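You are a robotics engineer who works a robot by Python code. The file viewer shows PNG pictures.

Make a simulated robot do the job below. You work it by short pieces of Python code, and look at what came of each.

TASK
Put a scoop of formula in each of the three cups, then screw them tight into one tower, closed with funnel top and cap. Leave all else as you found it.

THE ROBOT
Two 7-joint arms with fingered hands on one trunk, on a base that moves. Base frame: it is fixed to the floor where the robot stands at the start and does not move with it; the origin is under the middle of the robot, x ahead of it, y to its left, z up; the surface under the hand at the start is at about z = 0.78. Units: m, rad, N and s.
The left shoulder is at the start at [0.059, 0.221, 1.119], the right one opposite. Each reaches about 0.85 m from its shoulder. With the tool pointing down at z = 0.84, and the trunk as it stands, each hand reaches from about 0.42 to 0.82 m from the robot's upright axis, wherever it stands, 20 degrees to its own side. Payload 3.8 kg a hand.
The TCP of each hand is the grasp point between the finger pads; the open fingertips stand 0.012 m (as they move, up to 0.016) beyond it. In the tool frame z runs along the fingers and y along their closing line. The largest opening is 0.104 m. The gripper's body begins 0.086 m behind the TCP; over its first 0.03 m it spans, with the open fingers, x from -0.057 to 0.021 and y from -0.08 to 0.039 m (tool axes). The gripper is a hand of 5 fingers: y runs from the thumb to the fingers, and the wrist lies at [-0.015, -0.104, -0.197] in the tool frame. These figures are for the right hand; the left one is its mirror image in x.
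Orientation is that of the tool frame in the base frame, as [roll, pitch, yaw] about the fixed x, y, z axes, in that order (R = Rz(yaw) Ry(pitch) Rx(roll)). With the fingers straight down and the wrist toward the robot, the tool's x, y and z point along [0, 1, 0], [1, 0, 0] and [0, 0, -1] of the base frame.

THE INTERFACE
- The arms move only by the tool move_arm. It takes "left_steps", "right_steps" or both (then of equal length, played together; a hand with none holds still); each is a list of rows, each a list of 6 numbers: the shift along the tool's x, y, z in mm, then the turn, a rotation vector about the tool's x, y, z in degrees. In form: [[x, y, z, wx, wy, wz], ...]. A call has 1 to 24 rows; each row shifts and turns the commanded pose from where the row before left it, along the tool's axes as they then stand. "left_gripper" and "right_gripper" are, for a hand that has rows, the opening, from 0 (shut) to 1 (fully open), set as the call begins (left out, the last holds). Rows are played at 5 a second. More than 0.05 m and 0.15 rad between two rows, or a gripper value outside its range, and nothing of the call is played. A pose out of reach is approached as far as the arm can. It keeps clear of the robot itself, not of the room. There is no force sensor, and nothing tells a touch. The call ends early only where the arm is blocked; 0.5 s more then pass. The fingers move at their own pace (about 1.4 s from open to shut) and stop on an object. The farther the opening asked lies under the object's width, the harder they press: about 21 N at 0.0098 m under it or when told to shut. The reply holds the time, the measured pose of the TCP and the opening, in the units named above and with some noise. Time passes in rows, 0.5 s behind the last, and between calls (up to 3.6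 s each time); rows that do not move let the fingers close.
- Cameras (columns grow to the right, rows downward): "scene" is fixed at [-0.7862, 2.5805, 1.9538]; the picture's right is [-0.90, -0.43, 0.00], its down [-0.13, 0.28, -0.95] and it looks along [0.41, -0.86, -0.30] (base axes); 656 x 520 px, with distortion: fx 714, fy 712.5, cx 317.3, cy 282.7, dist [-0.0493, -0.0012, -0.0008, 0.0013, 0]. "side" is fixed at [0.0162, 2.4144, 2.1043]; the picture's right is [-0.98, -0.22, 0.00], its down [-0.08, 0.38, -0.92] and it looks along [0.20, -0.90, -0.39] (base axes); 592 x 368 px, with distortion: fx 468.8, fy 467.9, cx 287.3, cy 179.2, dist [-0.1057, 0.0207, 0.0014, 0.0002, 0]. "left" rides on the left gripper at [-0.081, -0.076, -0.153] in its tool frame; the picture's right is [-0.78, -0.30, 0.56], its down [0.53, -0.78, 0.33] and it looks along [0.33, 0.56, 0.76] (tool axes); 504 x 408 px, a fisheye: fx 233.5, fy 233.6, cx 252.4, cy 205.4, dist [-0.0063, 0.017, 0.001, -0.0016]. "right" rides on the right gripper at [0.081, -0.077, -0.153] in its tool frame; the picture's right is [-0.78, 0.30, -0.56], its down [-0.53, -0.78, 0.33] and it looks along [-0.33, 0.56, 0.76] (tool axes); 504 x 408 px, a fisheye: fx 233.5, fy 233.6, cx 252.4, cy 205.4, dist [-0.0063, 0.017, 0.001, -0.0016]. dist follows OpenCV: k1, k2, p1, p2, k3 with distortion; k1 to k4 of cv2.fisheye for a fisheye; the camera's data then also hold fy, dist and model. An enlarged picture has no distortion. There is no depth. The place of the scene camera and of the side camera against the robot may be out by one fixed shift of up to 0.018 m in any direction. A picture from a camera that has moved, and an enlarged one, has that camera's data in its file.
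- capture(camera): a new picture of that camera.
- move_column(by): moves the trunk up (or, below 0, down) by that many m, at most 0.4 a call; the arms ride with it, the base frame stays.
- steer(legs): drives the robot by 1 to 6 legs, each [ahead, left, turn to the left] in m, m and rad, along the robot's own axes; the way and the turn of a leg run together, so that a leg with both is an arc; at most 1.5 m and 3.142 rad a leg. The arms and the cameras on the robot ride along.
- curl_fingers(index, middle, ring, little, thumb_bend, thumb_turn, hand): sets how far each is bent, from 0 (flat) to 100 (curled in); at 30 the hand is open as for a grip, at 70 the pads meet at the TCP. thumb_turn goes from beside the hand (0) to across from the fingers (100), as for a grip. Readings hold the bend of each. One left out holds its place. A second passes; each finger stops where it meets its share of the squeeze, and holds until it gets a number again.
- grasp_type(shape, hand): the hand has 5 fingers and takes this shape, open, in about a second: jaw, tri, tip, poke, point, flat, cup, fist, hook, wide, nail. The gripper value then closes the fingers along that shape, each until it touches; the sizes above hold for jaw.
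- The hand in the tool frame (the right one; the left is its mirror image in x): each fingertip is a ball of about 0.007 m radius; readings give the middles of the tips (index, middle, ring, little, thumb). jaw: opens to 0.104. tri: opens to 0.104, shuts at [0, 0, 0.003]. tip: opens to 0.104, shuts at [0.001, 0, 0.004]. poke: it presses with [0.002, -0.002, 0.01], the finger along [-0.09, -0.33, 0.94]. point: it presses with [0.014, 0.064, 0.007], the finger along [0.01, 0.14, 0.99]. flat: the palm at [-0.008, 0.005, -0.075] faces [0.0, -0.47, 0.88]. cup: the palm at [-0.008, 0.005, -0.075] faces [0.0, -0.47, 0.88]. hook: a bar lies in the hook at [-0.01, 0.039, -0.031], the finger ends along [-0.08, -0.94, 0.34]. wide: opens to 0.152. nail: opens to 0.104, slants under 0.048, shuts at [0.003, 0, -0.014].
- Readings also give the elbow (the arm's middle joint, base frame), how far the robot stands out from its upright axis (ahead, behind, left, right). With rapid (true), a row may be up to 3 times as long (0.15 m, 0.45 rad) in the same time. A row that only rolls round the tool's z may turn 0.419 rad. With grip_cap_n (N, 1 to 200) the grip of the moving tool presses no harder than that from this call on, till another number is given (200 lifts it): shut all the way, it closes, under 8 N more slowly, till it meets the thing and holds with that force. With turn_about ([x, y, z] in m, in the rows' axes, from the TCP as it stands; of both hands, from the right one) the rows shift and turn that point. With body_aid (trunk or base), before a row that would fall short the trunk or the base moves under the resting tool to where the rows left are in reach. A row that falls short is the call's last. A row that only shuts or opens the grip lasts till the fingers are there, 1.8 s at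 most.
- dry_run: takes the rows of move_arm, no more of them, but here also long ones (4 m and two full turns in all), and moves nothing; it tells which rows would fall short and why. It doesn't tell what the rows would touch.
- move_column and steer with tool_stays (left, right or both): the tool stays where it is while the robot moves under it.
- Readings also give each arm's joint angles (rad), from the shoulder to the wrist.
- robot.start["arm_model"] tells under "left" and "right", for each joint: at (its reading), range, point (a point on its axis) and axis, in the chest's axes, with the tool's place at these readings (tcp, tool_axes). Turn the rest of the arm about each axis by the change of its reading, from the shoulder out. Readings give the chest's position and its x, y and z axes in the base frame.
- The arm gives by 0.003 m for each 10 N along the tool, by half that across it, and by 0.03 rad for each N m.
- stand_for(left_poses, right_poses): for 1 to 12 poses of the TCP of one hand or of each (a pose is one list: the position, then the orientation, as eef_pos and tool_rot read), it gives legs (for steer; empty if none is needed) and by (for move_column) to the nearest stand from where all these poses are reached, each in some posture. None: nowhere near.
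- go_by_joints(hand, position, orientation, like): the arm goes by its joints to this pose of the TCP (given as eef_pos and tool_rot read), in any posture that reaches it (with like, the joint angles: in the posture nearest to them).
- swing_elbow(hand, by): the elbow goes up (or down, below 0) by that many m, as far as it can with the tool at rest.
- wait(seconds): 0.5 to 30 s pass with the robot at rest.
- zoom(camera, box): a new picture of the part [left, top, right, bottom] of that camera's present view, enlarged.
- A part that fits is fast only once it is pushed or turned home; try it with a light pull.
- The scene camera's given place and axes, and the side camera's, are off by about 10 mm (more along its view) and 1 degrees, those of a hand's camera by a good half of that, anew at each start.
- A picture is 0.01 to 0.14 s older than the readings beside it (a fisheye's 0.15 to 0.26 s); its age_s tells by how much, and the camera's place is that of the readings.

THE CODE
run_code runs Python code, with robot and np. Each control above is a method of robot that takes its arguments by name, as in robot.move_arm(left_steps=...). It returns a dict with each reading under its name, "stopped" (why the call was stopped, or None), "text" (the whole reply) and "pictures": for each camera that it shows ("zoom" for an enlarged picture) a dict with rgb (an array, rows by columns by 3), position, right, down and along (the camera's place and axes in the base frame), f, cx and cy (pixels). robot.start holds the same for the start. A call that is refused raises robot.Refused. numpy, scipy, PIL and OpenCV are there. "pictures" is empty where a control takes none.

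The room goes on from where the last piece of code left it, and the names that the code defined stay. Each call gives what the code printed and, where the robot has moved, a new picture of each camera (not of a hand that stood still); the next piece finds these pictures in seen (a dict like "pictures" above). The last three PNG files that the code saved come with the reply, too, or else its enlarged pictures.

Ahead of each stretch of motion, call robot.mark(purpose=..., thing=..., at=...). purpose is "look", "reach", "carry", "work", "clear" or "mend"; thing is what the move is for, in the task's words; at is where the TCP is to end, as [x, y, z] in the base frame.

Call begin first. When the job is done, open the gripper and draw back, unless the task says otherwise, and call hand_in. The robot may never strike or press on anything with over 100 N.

Request:
begin()

```text
The code runs in /workdir/runs/start0.
t: 0.0
left_eef_pos: [0.5888, 0.0024, 0.9566]
left_tool_rot: [3.141, 0.0, 1.571]
left_width: 0.1037
left_shape: jaw
left_bend: [30.0, 30.0, 30.0, 30.0, 30.0, 97.0]
left_fingertips: [[-0.0062, 0.0575, 0.0034], [0.0117, 0.0587, 0.0036], [0.0276, 0.0599, -0.0007], [0.0435, 0.0574, -0.0185], [0.0001, -0.059, 0.0023]]
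left_joint angles: [1.098, 0.051, -0.658, 1.614, 0.215, -1.803, 0.681]
left_elbow: [0.3053, 0.2168, 0.9631]
right_eef_pos: [0.4645, -0.3927, 0.9698]
right_tool_rot: [3.139, 0.001, 1.571]
right_width: 0.1037
right_shape: jaw
right_bend: [30.0, 30.0, 30.0, 30.0, 30.0, 97.0]
right_fingertips: [[0.0062, 0.0576, 0.0033], [-0.012, 0.059, 0.0041], [-0.028, 0.0592, -0.0004], [-0.0428, 0.057, -0.0188], [-0.0001, -0.059, 0.0019]]
right_joint angles: [0.536, 1.974, -0.41, 2.119, 1.576, -0.773, 0.518]
right_elbow: [0.0489, -0.4906, 1.2274]
trunk travel left (down, up): [-0.2, 0.256]
robot x, y, heading: [-0.0015, 0.0001, 0.002]
stands out: [0.665, 0.316, 0.295, 0.568]
chest position: [0.0207, 0.0001, 1.1253]
chest axes: [[0.9851, 0.0, -0.1722], [0.0, 1.0, 0.0001], [0.1722, -0.0001, 0.9851]]
at 0 s; pictures: scene, right, left, side
```

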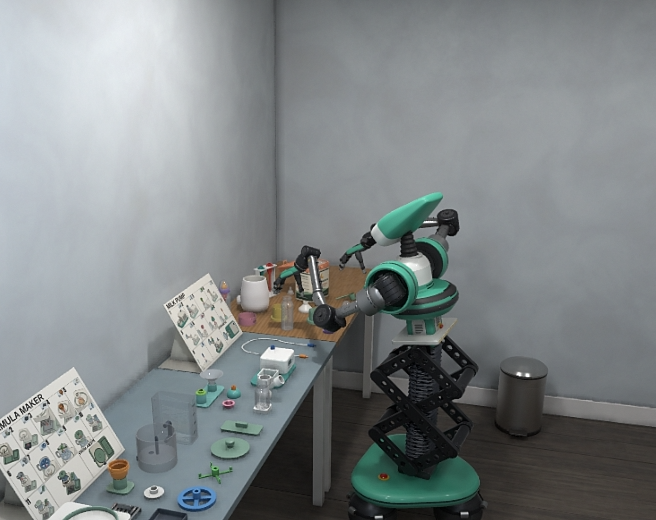

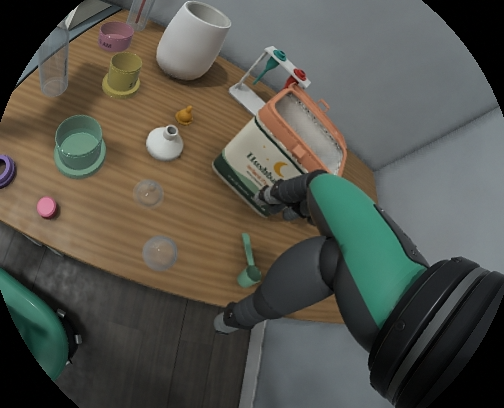

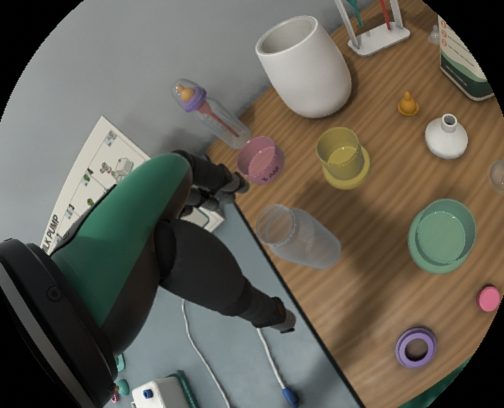

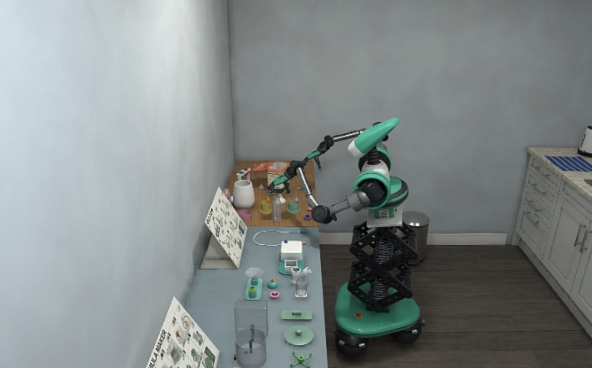

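```python
import numpy as np, cv2, json
from PIL import Image
print(robot.start.keys())
for k,v in robot.start.items():
    if k not in('pictures','text'): print(k, v)
for k,v in robot.start['pictures'].items():
    print(k, {a:(b if a!='rgb' else b.shape) for a,b in v.items()})
z1=robot.zoom(camera='scene', box=[210,240,380,375])
z2=robot.zoom(camera='side', box=[215,145,345,235])
print({a:(b if a!='rgb' else b.shape) for a,b in z1['pictures']['zoom'].items()})
```

```text
dict_keys(['stopped', 'text', 't', 'left_eef_pos', 'left_tool_rot', 'left_width', 'left_shape', 'left_bend', 'left_fingertips', 'left_joint angles', 'left_elbow', 'right_eef_pos', 'right_tool_rot', 'right_width', 'right_shape', 'right_bend', 'right_fingertips', 'right_joint angles', 'right_elbow', 'trunk travel left (down, up)', 'robot x, y, heading', 'stands out', 'chest position', 'chest axes', 'pictures', 'arm_model'])
stopped None
t 0.0
left_eef_pos [0.5888, 0.0024, 0.9566]
left_tool_rot [3.141, 0.0, 1.571]
left_width 0.1037
left_shape jaw
left_bend [30.0, 30.0, 30.0, 30.0, 30.0, 97.0]
left_fingertips [[-0.0062, 0.0575, 0.0034], [0.0117, 0.0587, 0.0036], [0.0276, 0.0599, -0.0007], [0.0435, 0.0574, -0.0185], [0.0001, -0.059, 0.0023]]
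left_joint angles [1.098, 0.051, -0.658, 1.614, 0.215, -1.803, 0.681]
left_elbow [0.3053, 0.2168, 0.9631]
right_eef_pos [0.4645, -0.3927, 0.9698]
right_tool_rot [3.139, 0.001, 1.571]
right_width 0.1037
right_shape jaw
right_bend [30.0, 30.0, 30.0, 30.0, 30.0, 97.0]
right_fingertips [[0.0062, 0.0576, 0.0033], [-0.012, 0.059, 0.0041], [-0.028, 0.0592, -0.0004], [-0.0428, 0.057, -0.0188], [-0.0001, -0.059, 0.0019]]
right_joint angles [0.536, 1.974, -0.41, 2.119, 1.576, -0.773, 0.518]
right_elbow [0.0489, -0.4906, 1.2274]
trunk travel left (down, up) [-0.2, 0.256]
robot x, y, heading [-0.0015, 0.0001, 0.002]
stands out [0.665, 0.316, 0.295, 0.568]
chest position [0.0207, 0.0001, 1.1253]
chest axes [[0.9851, 0.0, -0.1722], [0.0, 1.0, 0.0001], [0.1722, -0.0001, 0.9851]]
arm_model {'left': {'at': [1.09694, 0.05114, -0.65747, 1.61426, 0.21433, -1.80223, 0.68015], 'range': [[-1.15192, 2.96706], [-0.40143, 2.56563], [-2.56563, 2.56563], [0.03491, 2.51327], [-2.86234, 2.86234], [-2.00713, 2.00713], [-3.00197, 3.00197]], 'point': [[0.0397, 0.1522, 0.0002], [0.0397, 0.2212, 0.0002], [0.1175, 0.2257, -0.0397], [0.3107, 0.2181, -0.1124], [0.3742, 0.1546, -0.0505], [0.4522, 0.0181, 0.1077], [0.4924, 0.0181, 0.0701]], 'axis': [[0.0, -1.0, 0.0001], [0.4561, 0.0001, 0.8899], [-0.8888, -0.0511, 0.4555], [-0.2427, -0.7905, -0.5623], [-0.3499, 0.6119, -0.7093], [-0.4295, -0.7777, -0.459], [-0.7301, -0.0001, 0.6834]], 'slides': [False, False, False, False, False, False, False], 'tcp': [0.589, 0.0031, -0.0687], 'tool_axes': [[-0.0003, 1.0, -0.0001], [0.9851, 0.0003, 0.1718], [0.1718, -0.0001, -0.9851]]}, 'right': {'at': [0.53494, 1.97327, -0.40998, 2.11935, 1.57603, -0.77353, 0.51889], 'range': [[-1.15192, 2.96706], [-0.40143, 2.56563], [-2.56563, 2.56563], [0.03491, 2.51327], [-2.86234, 2.86234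], [-2.00713, 2.00713], [-3.00197, 3.00197]], 'point': [[0.0397, -0.152, 0.0002], [0.0397, -0.221, 0.0002], [0.0222, -0.3016, 0.0298], [0.0102, -0.4943, 0.1032], [0.1185, -0.4835, 0.1092], [0.3275, -0.4062, 0.099], [0.3676, -0.4062, 0.0615]], 'axis': [[0.0, -1.0, 0.0001], [-0.8601, 0.0, -0.5101], [-0.1998, -0.92, 0.3371], [-0.0876, 0.3594, 0.9291], [0.9369, 0.3466, -0.0457], [0.3389, -0.8683, 0.3621], [0.7303, 0.0001, -0.6832]], 'slides': [False, False, False, False, False, False, False], 'tcp': [0.4643, -0.3912, -0.0773], 'tool_axes': [[-0.0001, 1.0, 0.0001], [0.9851, 0.0, 0.1721], [0.1721, 0.0001, -0.9851]]}}
scene {'position': array([-0.7862,  2.5805,  1.9538]), 'right': array([-0.903 , -0.4295,  0.    ]), 'down': array([-0.1309,  0.2752, -0.9524]), 'along': array([ 0.4091, -0.8601, -0.3047]), 'f': 714.0, 'cx': 317.3, 'cy': 282.7, 'fy': 712.5, 'dist': array([-0.0493, -0.0012, -0.0008,  0.0013,  0.    ]), 'model': 'radial', 'age_s': 0.033, 'rgb': (520, 656, 3)}
right {'position': array([ 0.3875, -0.3107,  1.1218]), 'right': array([ 0.2952, -0.777 ,  0.5562]), 'down': array([-0.7772, -0.5338, -0.3332]), 'along': array([ 0.5557, -0.3339, -0.7614]), 'f': 233.5, 'cx': 252.4, 'cy': 205.4, 'fy': 233.6, 'dist': array([-0.0063,  0.017 ,  0.001 , -0.0016]), 'model': 'fisheye', 'age_s': 0.238, 'rgb': (408, 504, 3)}
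left {'position': array([ 0.5127, -0.079 ,  1.1093]), 'right': array([-0.2947, -0.7764, -0.5571]), 'down': array([-0.777 ,  0.534 , -0.3333]), 'along': array([ 0.5563,  0.3346, -0.7606]), 'f': 233.5, 'cx': 252.4, 'cy': 205.4, 'fy': 233.6, 'dist': array([-0.0063,  0.017 ,  0.001 , -0.0016]), 'model': 'fisheye', 'age_s': 0.172, 'rgb': (408, 504, 3)}
side {'position': array([0.0162, 2.4144, 2.1043]), 'right': array([-0.9766, -0.2152,  0.    ]), 'down': array([-0.0838,  0.3801, -0.9212]), 'along': array([ 0.1983, -0.8996, -0.3892]), 'f': 468.8, 'cx': 287.3, 'cy': 179.2, 'fy': 467.9, 'dist': array([-0.1057,  0.0207,  0.0014,  0.0002,  0.    ]), 'model': 'radial', 'age_s': 0.048, 'rgb': (368, 592, 3)}
{'position': array([-0.7862,  2.5805,  1.9538]), 'right': array([-0.903 , -0.4295,  0.    ]), 'down': array([-0.1309,  0.2752, -0.9524]), 'along': array([ 0.4091, -0.8601, -0.3047]), 'f': 2742.0, 'cx': 414.0, 'cy': 164.5, 'age_s': 0.033, 'rgb': (521, 656, 3)}
at 0 s; pictures: 002_zoom.png, 003_zoom.png
```

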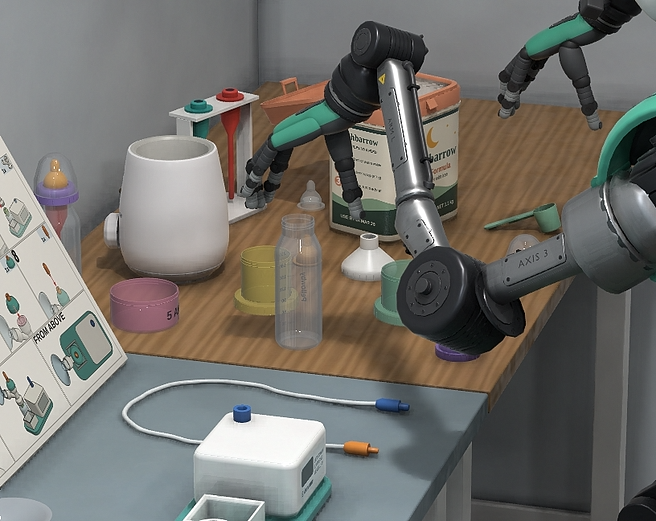

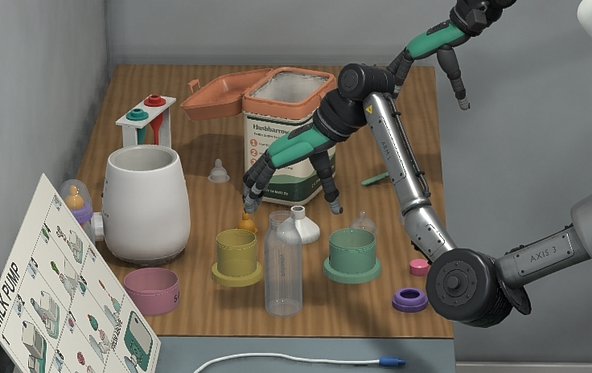

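```python
S0=robot.start['pictures']
def Z(cam,box):
    return robot.zoom(camera=cam,box=box)['pictures']['zoom']
zl1=Z('left',[220,100,390,220])
zl2=Z('left',[380,90,504,290])
zl3=Z('left',[380,260,504,380])
for z in (zl1,zl2,zl3): print({a:(b if a!='rgb' else b.shape) for a,b in z.items()})
```

```text
{'position': array([ 0.5127, -0.079 ,  1.1093]), 'right': array([-0.2947, -0.7764, -0.5571]), 'down': array([-0.777 ,  0.534 , -0.3333]), 'along': array([ 0.5563,  0.3346, -0.7606]), 'f': 574.7, 'cx': 86.3, 'cy': 391.3, 'age_s': 0.172, 'rgb': (504, 504, 3)}
{'position': array([ 0.5127, -0.079 ,  1.1093]), 'right': array([-0.2947, -0.7764, -0.5571]), 'down': array([-0.777 ,  0.534 , -0.3333]), 'along': array([ 0.5563,  0.3346, -0.7606]), 'f': 180.1, 'cx': 117.7, 'cy': 385.9, 'age_s': 0.172, 'rgb': (504, 504, 3)}
{'position': array([ 0.5127, -0.079 ,  1.1093]), 'right': array([-0.2947, -0.7764, -0.5571]), 'down': array([-0.777 ,  0.534 , -0.3333]), 'along': array([ 0.5563,  0.3346, -0.7606]), 'f': 268.3, 'cx': -71.5, 'cy': -71.5, 'age_s': 0.172, 'rgb': (504, 504, 3)}
at 0 s; pictures: 004_zoom.png, 005_zoom.png, 006_zoom.png
```

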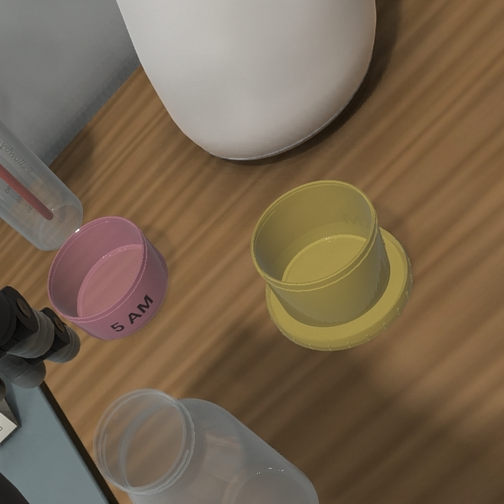

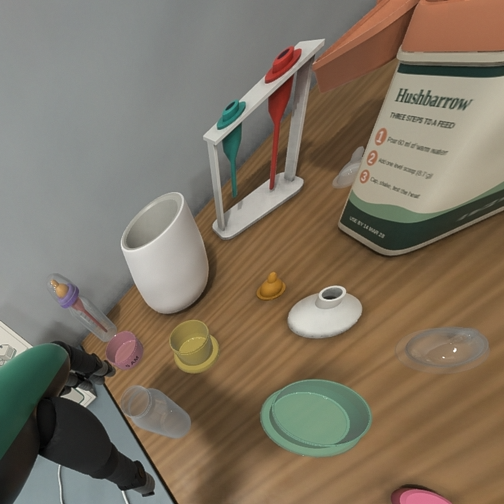

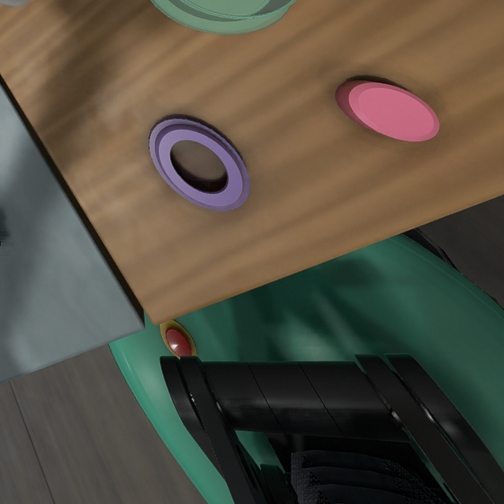

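```python
zr1=Z('right',[200,70,370,230])
zr2=Z('right',[200,215,300,305])
zr3=Z('right',[20,90,220,280])
for z in (zr1,zr2,zr3): print({a:(b if a!='rgb' else b.shape) for a,b in z.items()})
```

```text
{'position': array([ 0.3875, -0.3107,  1.1218]), 'right': array([ 0.2952, -0.777 ,  0.5562]), 'down': array([-0.7772, -0.5338, -0.3332]), 'along': array([ 0.5557, -0.3339, -0.7614]), 'f': 566.2, 'cx': 146.3, 'cy': 424.7, 'age_s': 0.238, 'rgb': (504, 504, 3)}
{'position': array([ 0.3875, -0.3107,  1.1218]), 'right': array([ 0.2952, -0.777 ,  0.5562]), 'down': array([-0.7772, -0.5338, -0.3332]), 'along': array([ 0.5557, -0.3339, -0.7614]), 'f': 1085.1, 'cx': 264.6, 'cy': -21.5, 'age_s': 0.238, 'rgb': (504, 504, 3)}
{'position': array([ 0.3875, -0.3107,  1.1218]), 'right': array([ 0.2952, -0.777 ,  0.5562]), 'down': array([-0.7772, -0.5338, -0.3332]), 'along': array([ 0.5557, -0.3339, -0.7614]), 'f': 315.8, 'cx': 548.0, 'cy': 306.9, 'age_s': 0.238, 'rgb': (504, 504, 3)}
at 0 s; pictures: 007_zoom.png, 008_zoom.png, 009_zoom.png
```

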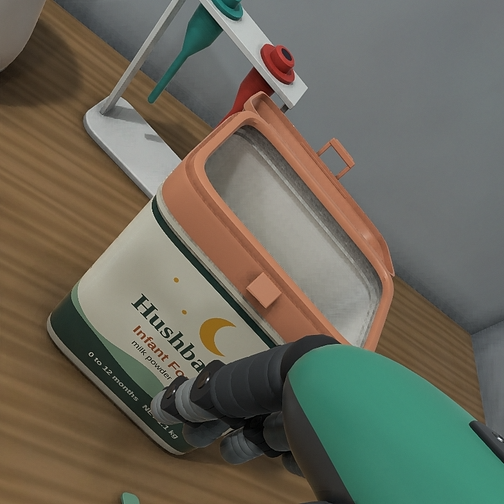

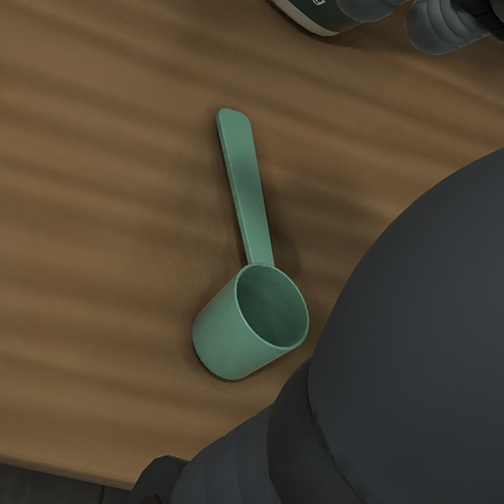

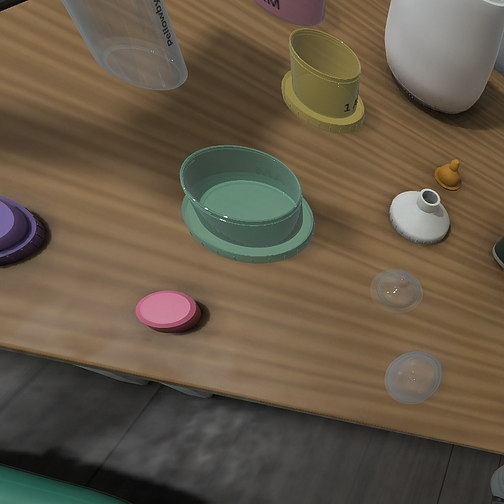

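```python
import time
from scipy.spatial.transform import Rotation as Rot
from scipy.optimize import least_squares
np.set_printoptions(precision=4,suppress=True,linewidth=160)
def camR(p):
    M=np.array([p['right'],p['down'],p['along']],float)
    U,_,Vt=np.linalg.svd(M); return U@Vt
def proj(p,P):
    P=np.atleast_2d(np.array(P,float)); q=(P-np.array(p['position']))@camR(p).T
    m=p.get('model'); f=p['f']; fy=p.get('fy',f)
    if m=='fisheye':
        r=np.hypot(q[:,0],q[:,1]); th=np.arctan2(r,q[:,2]); k=p['dist']
        td=th*(1+k[0]*th**2+k[1]*th**4+k[2]*th**6+k[3]*th**8)
        x=q[:,0]/np.maximum(r,1e-9)*td; y=q[:,1]/np.maximum(r,1e-9)*td
    else:
        x=q[:,0]/q[:,2]; y=q[:,1]/q[:,2]
        if m=='radial':
            k1,k2,p1,p2,k3=p['dist']; r2=x*x+y*y; c=1+k1*r2+k2*r2**2+k3*r2**3
            x,y=x*c+2*p1*x*y+p2*(r2+2*x*x), y*c+p1*(r2+2*y*y)+2*p2*x*y
    return np.stack([f*x+p['cx'],fy*y+p['cy']],1)
def ray(p,u,v):
    m=p.get('model'); f=p['f']; fy=p.get('fy',f)
    x=(u-p['cx'])/f; y=(v-p['cy'])/fy
    if m=='fisheye':
        td=np.hypot(x,y); th=td; k=p['dist']
        for _ in range(20): th=td/(1+k[0]*th**2+k[1]*th**4+k[2]*th**6+k[3]*th**8)
        d=np.array([np.sin(th)*x/max(td,1e-9),np.sin(th)*y/max(td,1e-9),np.cos(th)])
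    elif m=='radial':
        K=np.array([[f,0,p['cx']],[0,fy,p['cy']],[0,0,1]])
        a=cv2.undistortPoints(np.array([[[u,v]]],float),K,np.array(p['dist']))[0,0]; d=np.array([a[0],a[1],1])
    else: d=np.array([x,y,1.])
    d=camR(p).T@d; return d/np.linalg.norm(d)
def onz(p,u,v,z):
    d=ray(p,u,v); o=np.array(p['position']); return o+d*(z-o[2])/d[2]
def tri(*obs):
    A=np.zeros((3,3));b=np.zeros(3);L=[]
    for p,u,v in obs:
        d=ray(p,u,v);o=np.array(p['position']);M=np.eye(3)-np.outer(d,d);A+=M;b+=M@o;L.append((M,o))
    X=np.linalg.solve(A,b); return X,[round(float(np.linalg.norm(M@(X-o))),4) for M,o in L]
def virt(p,P,half,N=700,up=(0,0,1)):
    o=np.array(p['position']); a=np.array(P,float)-o; D=np.linalg.norm(a); a/=D
    r=np.cross(a,np.array(up,float)); r/=np.linalg.norm(r); d=np.cross(a,r); f=N/2*D/half
    uu,vv=np.meshgrid(np.arange(N),np.arange(N)); c=(N-1)/2
    pts=o+a+((uu.ravel()-c)/f)[:,None]*r+((vv.ravel()-c)/f)[:,None]*d
    m=proj(p,pts).astype(np.float32).reshape(N,N,2)
    img=cv2.remap(p['rgb'],m[...,0],m[...,1],cv2.INTER_CUBIC)
    return dict(position=o,right=r,down=d,along=a,f=f,cx=c,cy=c,rgb=img)
def look(cam,P,half,N=700,up=(0,0,1),base=None):
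    b=base if base is not None else robot.capture(camera=cam)['pictures'][cam]
    o=np.array(b['position']); a=np.array(P,float)-o; a/=np.linalg.norm(a)
    r=np.cross(a,np.array(up,float)); r/=np.linalg.norm(r); d=np.cross(a,r)
    t=np.linspace(0,2*np.pi,24); pts=np.array(P)+half*1.05*(np.cos(t)[:,None]*r+np.sin(t)[:,None]*d)
    uv=proj(b,pts); H,W=b['rgb'].shape[:2]
    box=[int(max(0,uv[:,0].min())),int(max(0,uv[:,1].min())),int(min(W,uv[:,0].max()+1)),int(min(H,uv[:,1].max()+1))]
    z=Z(cam,box); return virt(z,P,half,N,up)
def save(name,*imgs,cols=None):
    ims=[i['rgb'] if isinstance(i,dict) else i for i in imgs]
    cols=cols or len(ims); h=max(i.shape[0] for i in ims); w=max(i.shape[1] for i in ims)
    rows=(len(ims)+cols-1)//cols; C=np.zeros((rows*h,cols*w,3),np.uint8)
    for k,i in enumerate(ims): C[(k//cols)*h:(k//cols)*h+i.shape[0],(k%cols)*w:(k%cols)*w+i.shape[1]]=i
    Image.fromarray(C).save(name)
L0,R0=S0['left'],S0['right']
print('pinkcap',tri((L0,489,299),(R0,46,206)))
print('funnel spout',tri((L0,450,120),(R0,171,130)))
print('yellow rim',tri((L0,338,146),(R0,126,62)))
print('green rim',tri((L0,445,230),(R0,78,134)))
print('pink rim',tri((L0,257,158),(R0,117,30)))
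print('purple',tri((L0,416,350),(R0,0,168)))
```

```text
pinkcap (array([ 0.4342, -0.178 ,  0.8022]), [0.0034, 0.0034])
funnel spout (array([ 0.6369, -0.2633,  0.8354]), [0.0077, 0.0077])
yellow rim (array([ 0.6988, -0.111 ,  0.8451]), [0.0067, 0.0067])
green rim (array([ 0.5335, -0.1599,  0.8371]), [0.0049, 0.0049])
pink rim (array([0.803 , 0.009 , 0.8154]), [0.0049, 0.0049])
purple (array([ 0.4304, -0.0733,  0.7978]), [0.0, 0.0])
at 0 s; pictures: none, as the robot has not moved
```

```python
P0=dict(pink=[0.803,0.009,0.80],yellow=[0.70,-0.111,0.815],green=[0.5335,-0.16,0.81],funnel=[0.637,-0.263,0.81],cap=[0.434,-0.178,0.795])
V={}
for n,P in P0.items():
    for cam in ('left','right','side','scene'):
        V[n,cam]=look(cam,P,0.06,N=500,base=S0[cam])
for n in ('pink','yellow','green'):
    save(f'{n}.png',*[V[n,c] for c in ('left','right','side','scene')],cols=2)
```

```text
at 0 s; pictures: pink.png, yellow.png, green.png
```

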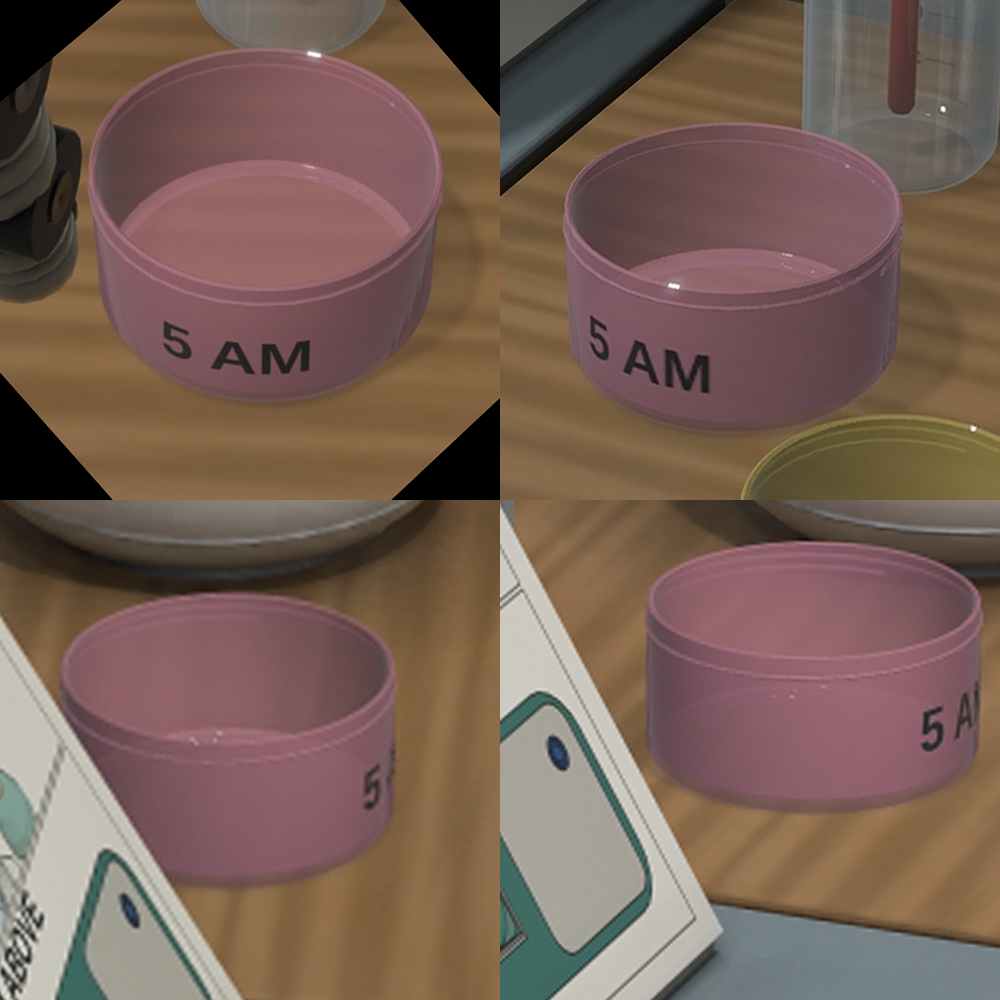

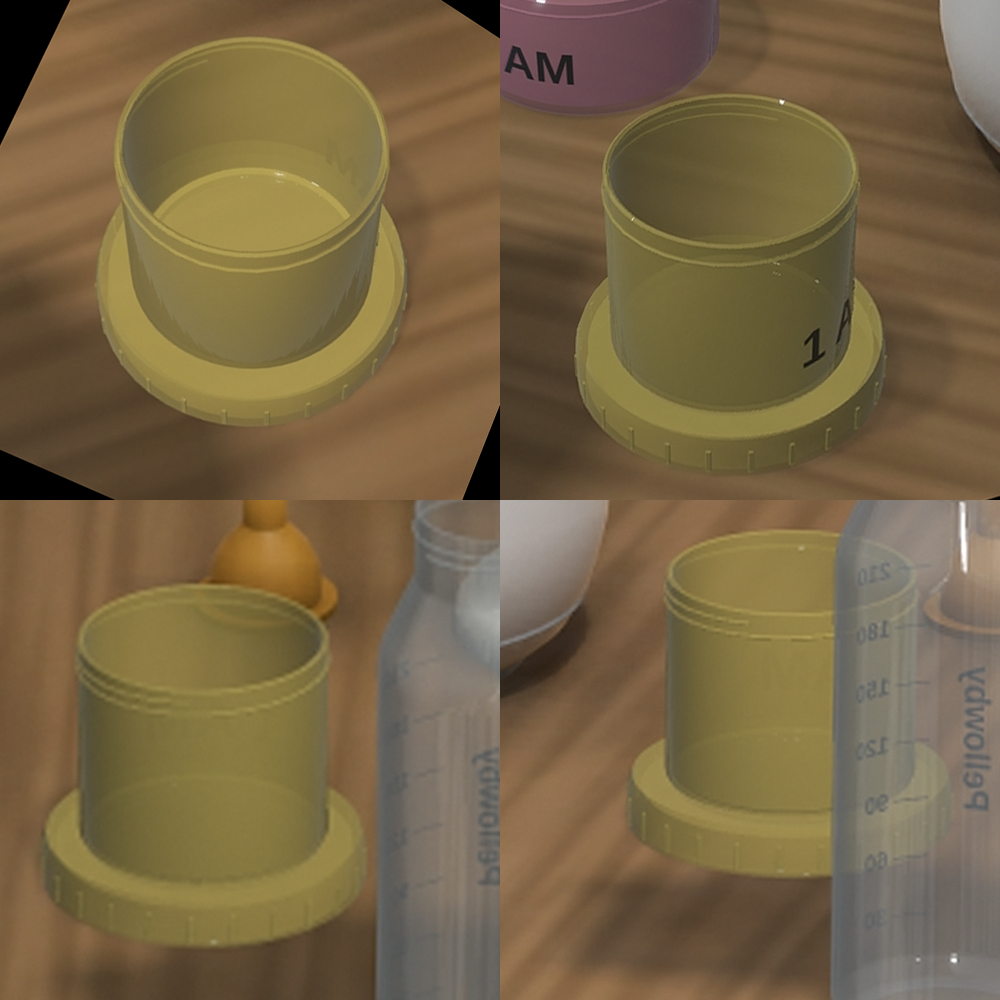

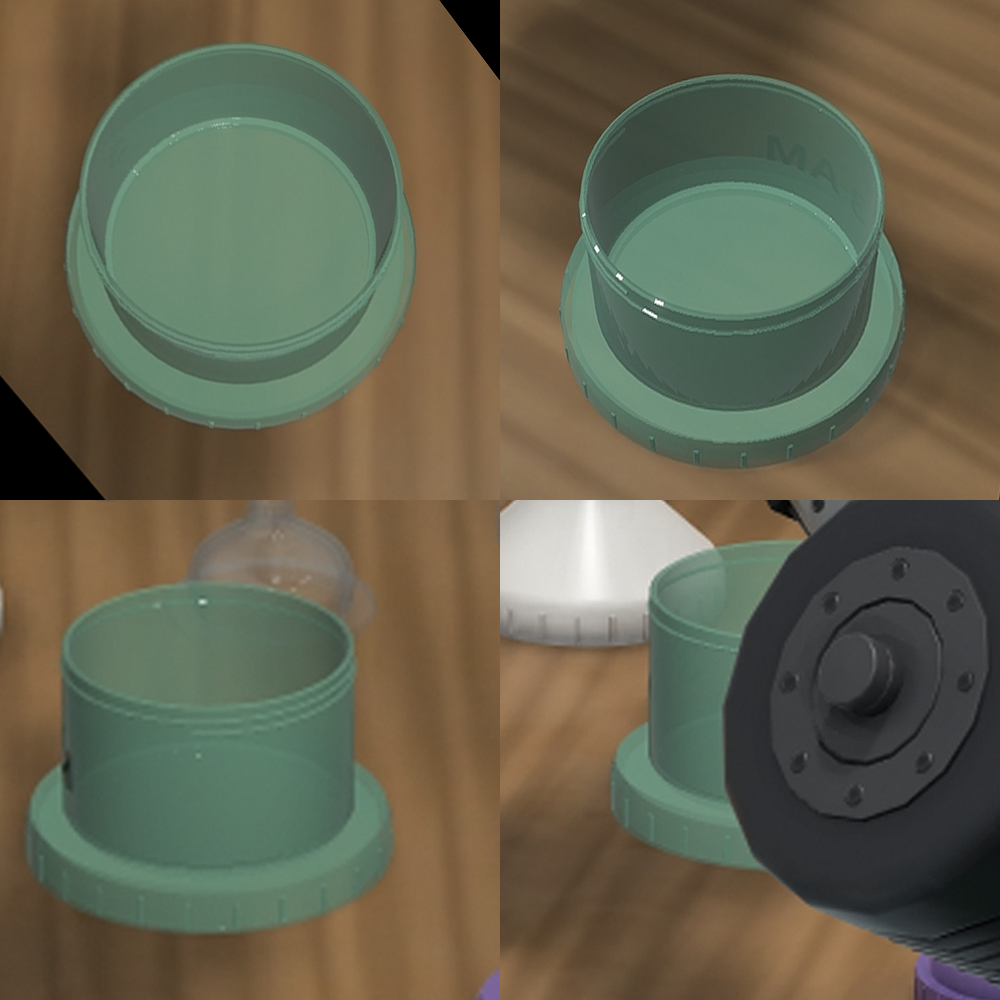

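```python
print(onz(zr2,232,115,0.783),onz(zr2,272,305,0.812),onz(zr2,228,342,0.783))
P0['scoop']=[0.447,-0.485,0.795]
for cam in ('right','side','scene'): V['scoop',cam]=look(cam,P0['scoop'],0.07,N=600,base=S0[cam])
save('funnel.png',*[V['funnel',c] for c in ('left','right','side','scene')],cols=2)
save('cap.png',*[V['cap',c] for c in ('left','right','side','scene')],cols=2)
save('scoop.png',*[V['scoop',c] for c in ('right','side','scene')],cols=2)
```

```text
[ 0.573  -0.4668  0.783 ] [ 0.5045 -0.4912  0.812 ] [ 0.4959 -0.4955  0.783 ]
at 0 s; pictures: funnel.png, cap.png, scoop.png
```

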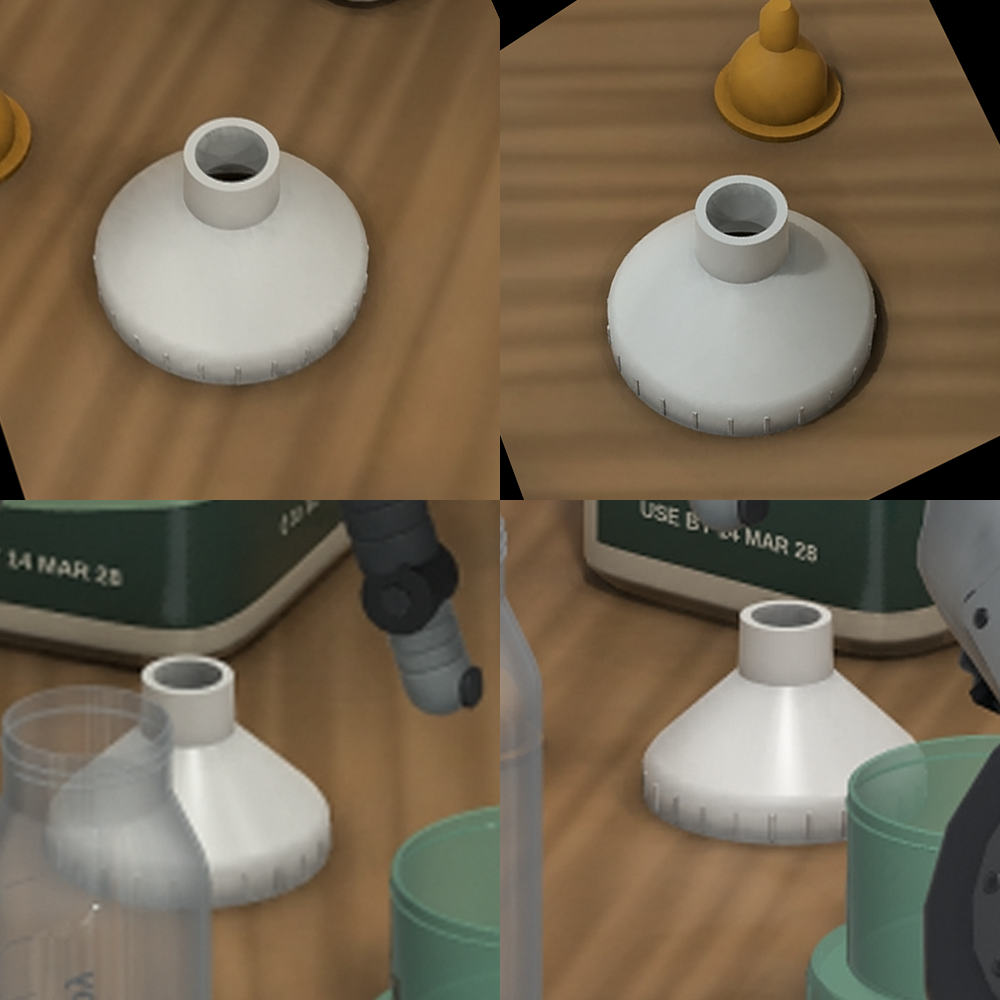

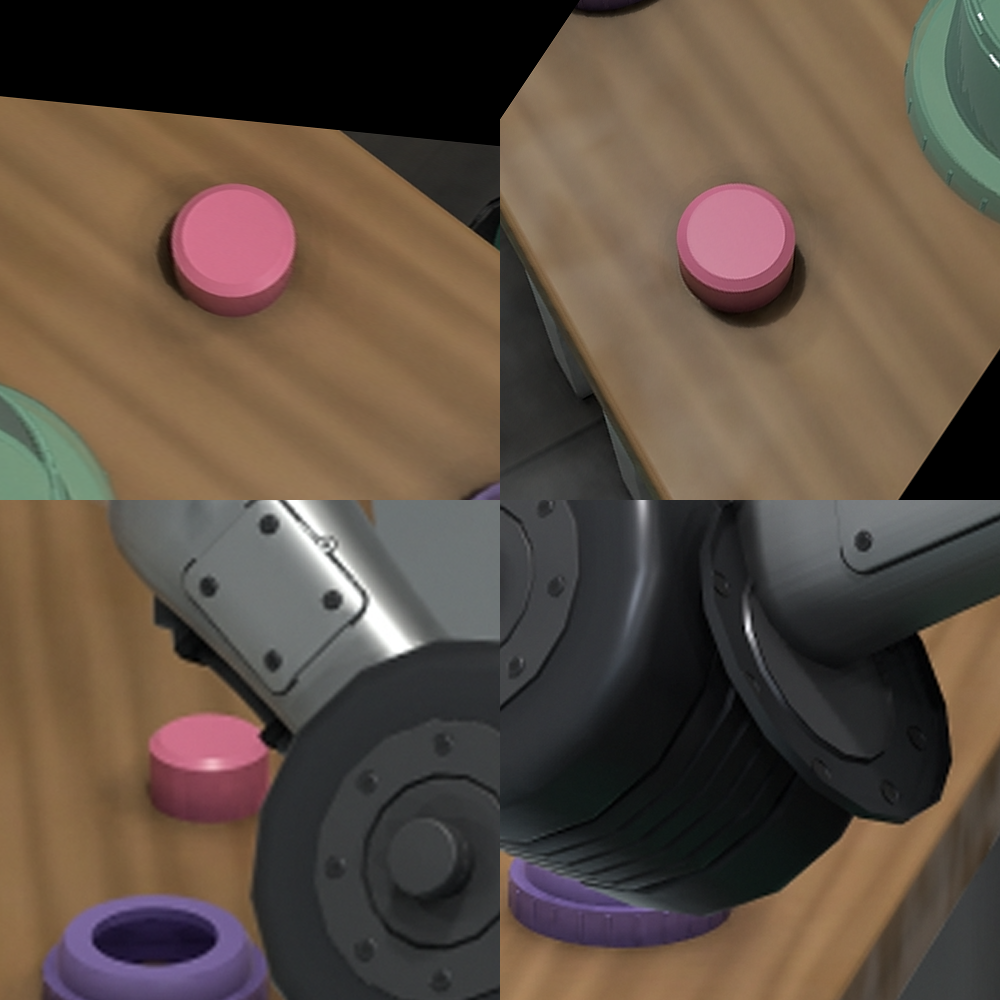

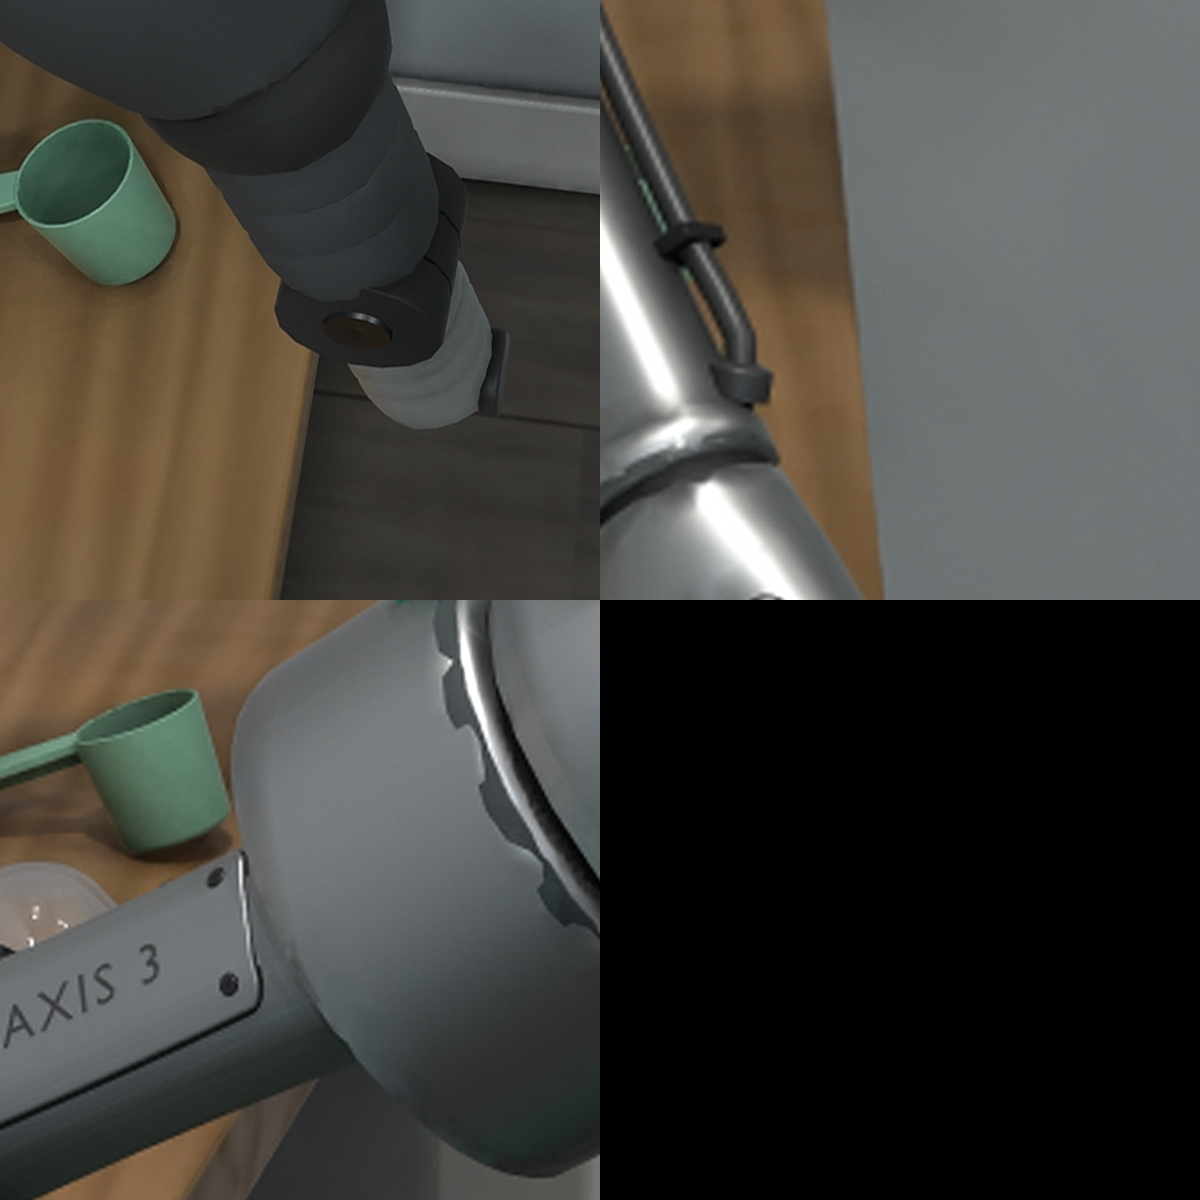

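```python
P0['scoop']=[0.53,-0.48,0.795]
for cam in ('right','side','scene'): V['scoop',cam]=look(cam,P0['scoop'],0.07,N=600,base=S0[cam])
save('scoop.png',*[V['scoop',c] for c in ('right','side','scene')],cols=2)
P0['tub']=[0.74,-0.46,0.89]
for cam in ('left','right','side','scene'): V['tub',cam]=look(cam,P0['tub'],0.17,N=700,base=S0[cam])
save('tub.png',*[V['tub',c] for c in ('left','right','side','scene')],cols=2)
```

```text
at 0 s; pictures: scoop.png, tub.png
```

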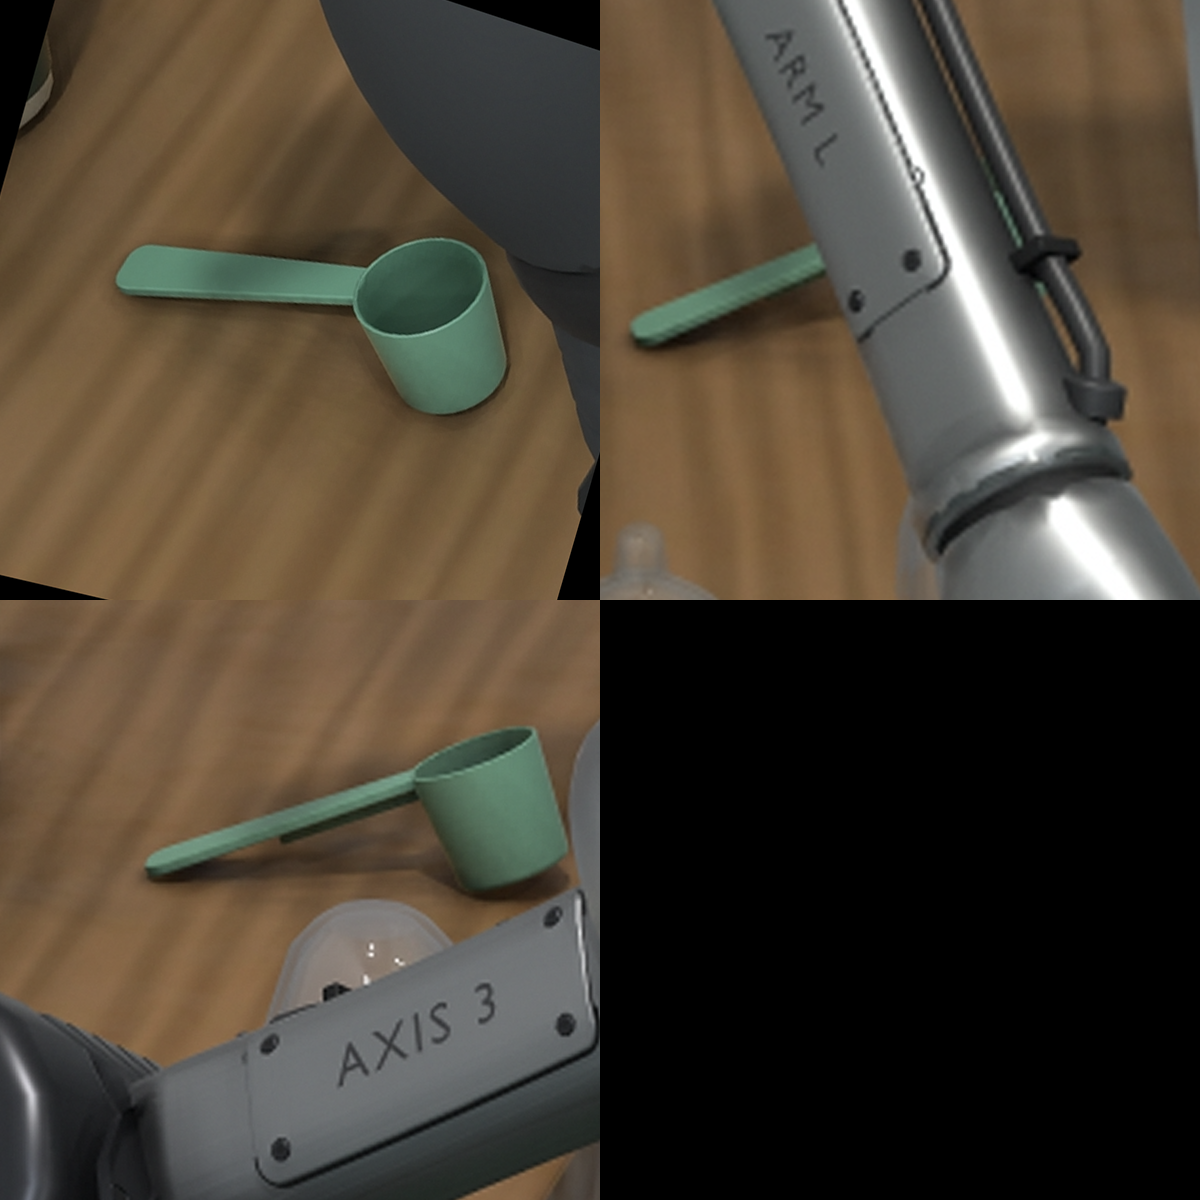

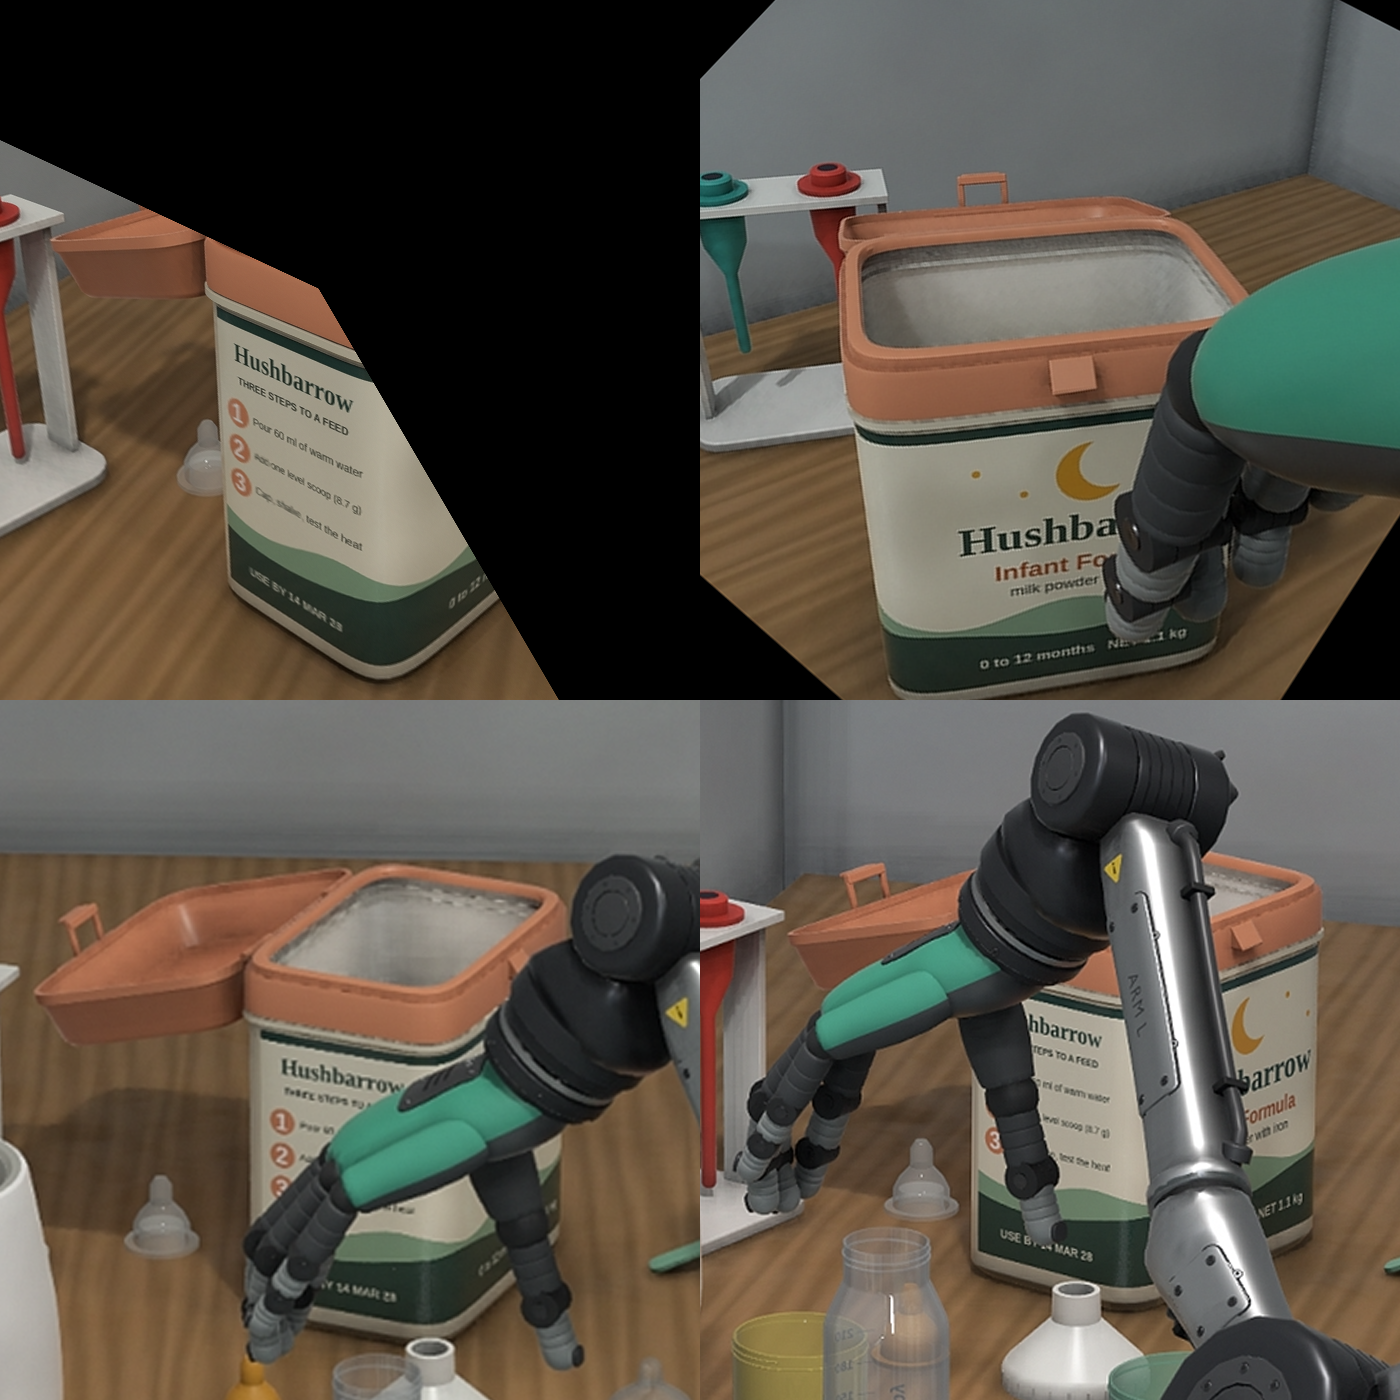

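```python
def Rm(rpy): return Rot.from_euler('xyz',rpy).as_matrix()
ST=dict(robot.start)
def pose(h,r=None):
    r=r or ST; return np.array(r[h+'_eef_pos'],float),Rm(r[h+'_tool_rot'])
def tips(h,r=None):
    r=r or ST; p,R=pose(h,r); return p+np.array(r[h+'_fingertips'])@R.T
def draw(v,pts=None,circ=None,balls=None,lines=None,col=(255,0,0)):
    im=v['rgb'].copy() if 'im' not in v else v['im']
    if pts is not None:
        for u in proj(v,pts): cv2.circle(im,(int(round(u[0]*16)),int(round(u[1]*16))),24,col,-1,cv2.LINE_AA,4)
    if balls is not None:
        for P,r in balls:
            u=proj(v,P)[0]; D=np.linalg.norm(np.array(P)-v['position'])
            cv2.circle(im,(int(u[0]*16),int(u[1]*16)),int(v['f']*r/D*16),col,1,cv2.LINE_AA,4)
    if circ is not None:
        t=np.linspace(0,2*np.pi,90)
        for c in circ:
            C,r=c[0],c[1]; n=np.array(c[2],float) if len(c)>2 else np.array([0,0,1.])
            a=np.cross(n,[1,0.1,0.05]); a/=np.linalg.norm(a); b=np.cross(n,a)
            for u in proj(v,np.array(C)+r*(np.cos(t)[:,None]*a+np.sin(t)[:,None]*b)):
                if abs(u).max()<1e4: cv2.circle(im,(int(round(u[0]*16)),int(round(u[1]*16))),12,col,-1,cv2.LINE_AA,4)
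    if lines is not None:
        for Ln in lines:
            u=proj(v,Ln); cv2.polylines(im,[np.round(u*16).astype(np.int32)],False,col,1,cv2.LINE_AA,4)
    return im
ims=[]
for cam,h in (('right','right'),('left','left'),('scene','right'),('side','right'),('scene','left'),('side','left')):
    T=tips(h); v=look(cam,pose(h)[0],0.085,N=600,base=S0[cam]); V['hand',h,cam]=v
    ims.append(draw(v,balls=[(t,0.007) for t in T]))
save('tips.png',*ims,cols=3)
v=look('side',[0.73,-0.47,0.95],0.09,N=700,base=S0['side']); v2=look('right',[0.73,-0.47,0.95],0.11,N=700,base=S0['right'])
V['tubtop','side']=v;V['tubtop','right']=v2
save('tub2.png',v,v2)
```

```text
at 0 s; pictures: tips.png, tub2.png
```

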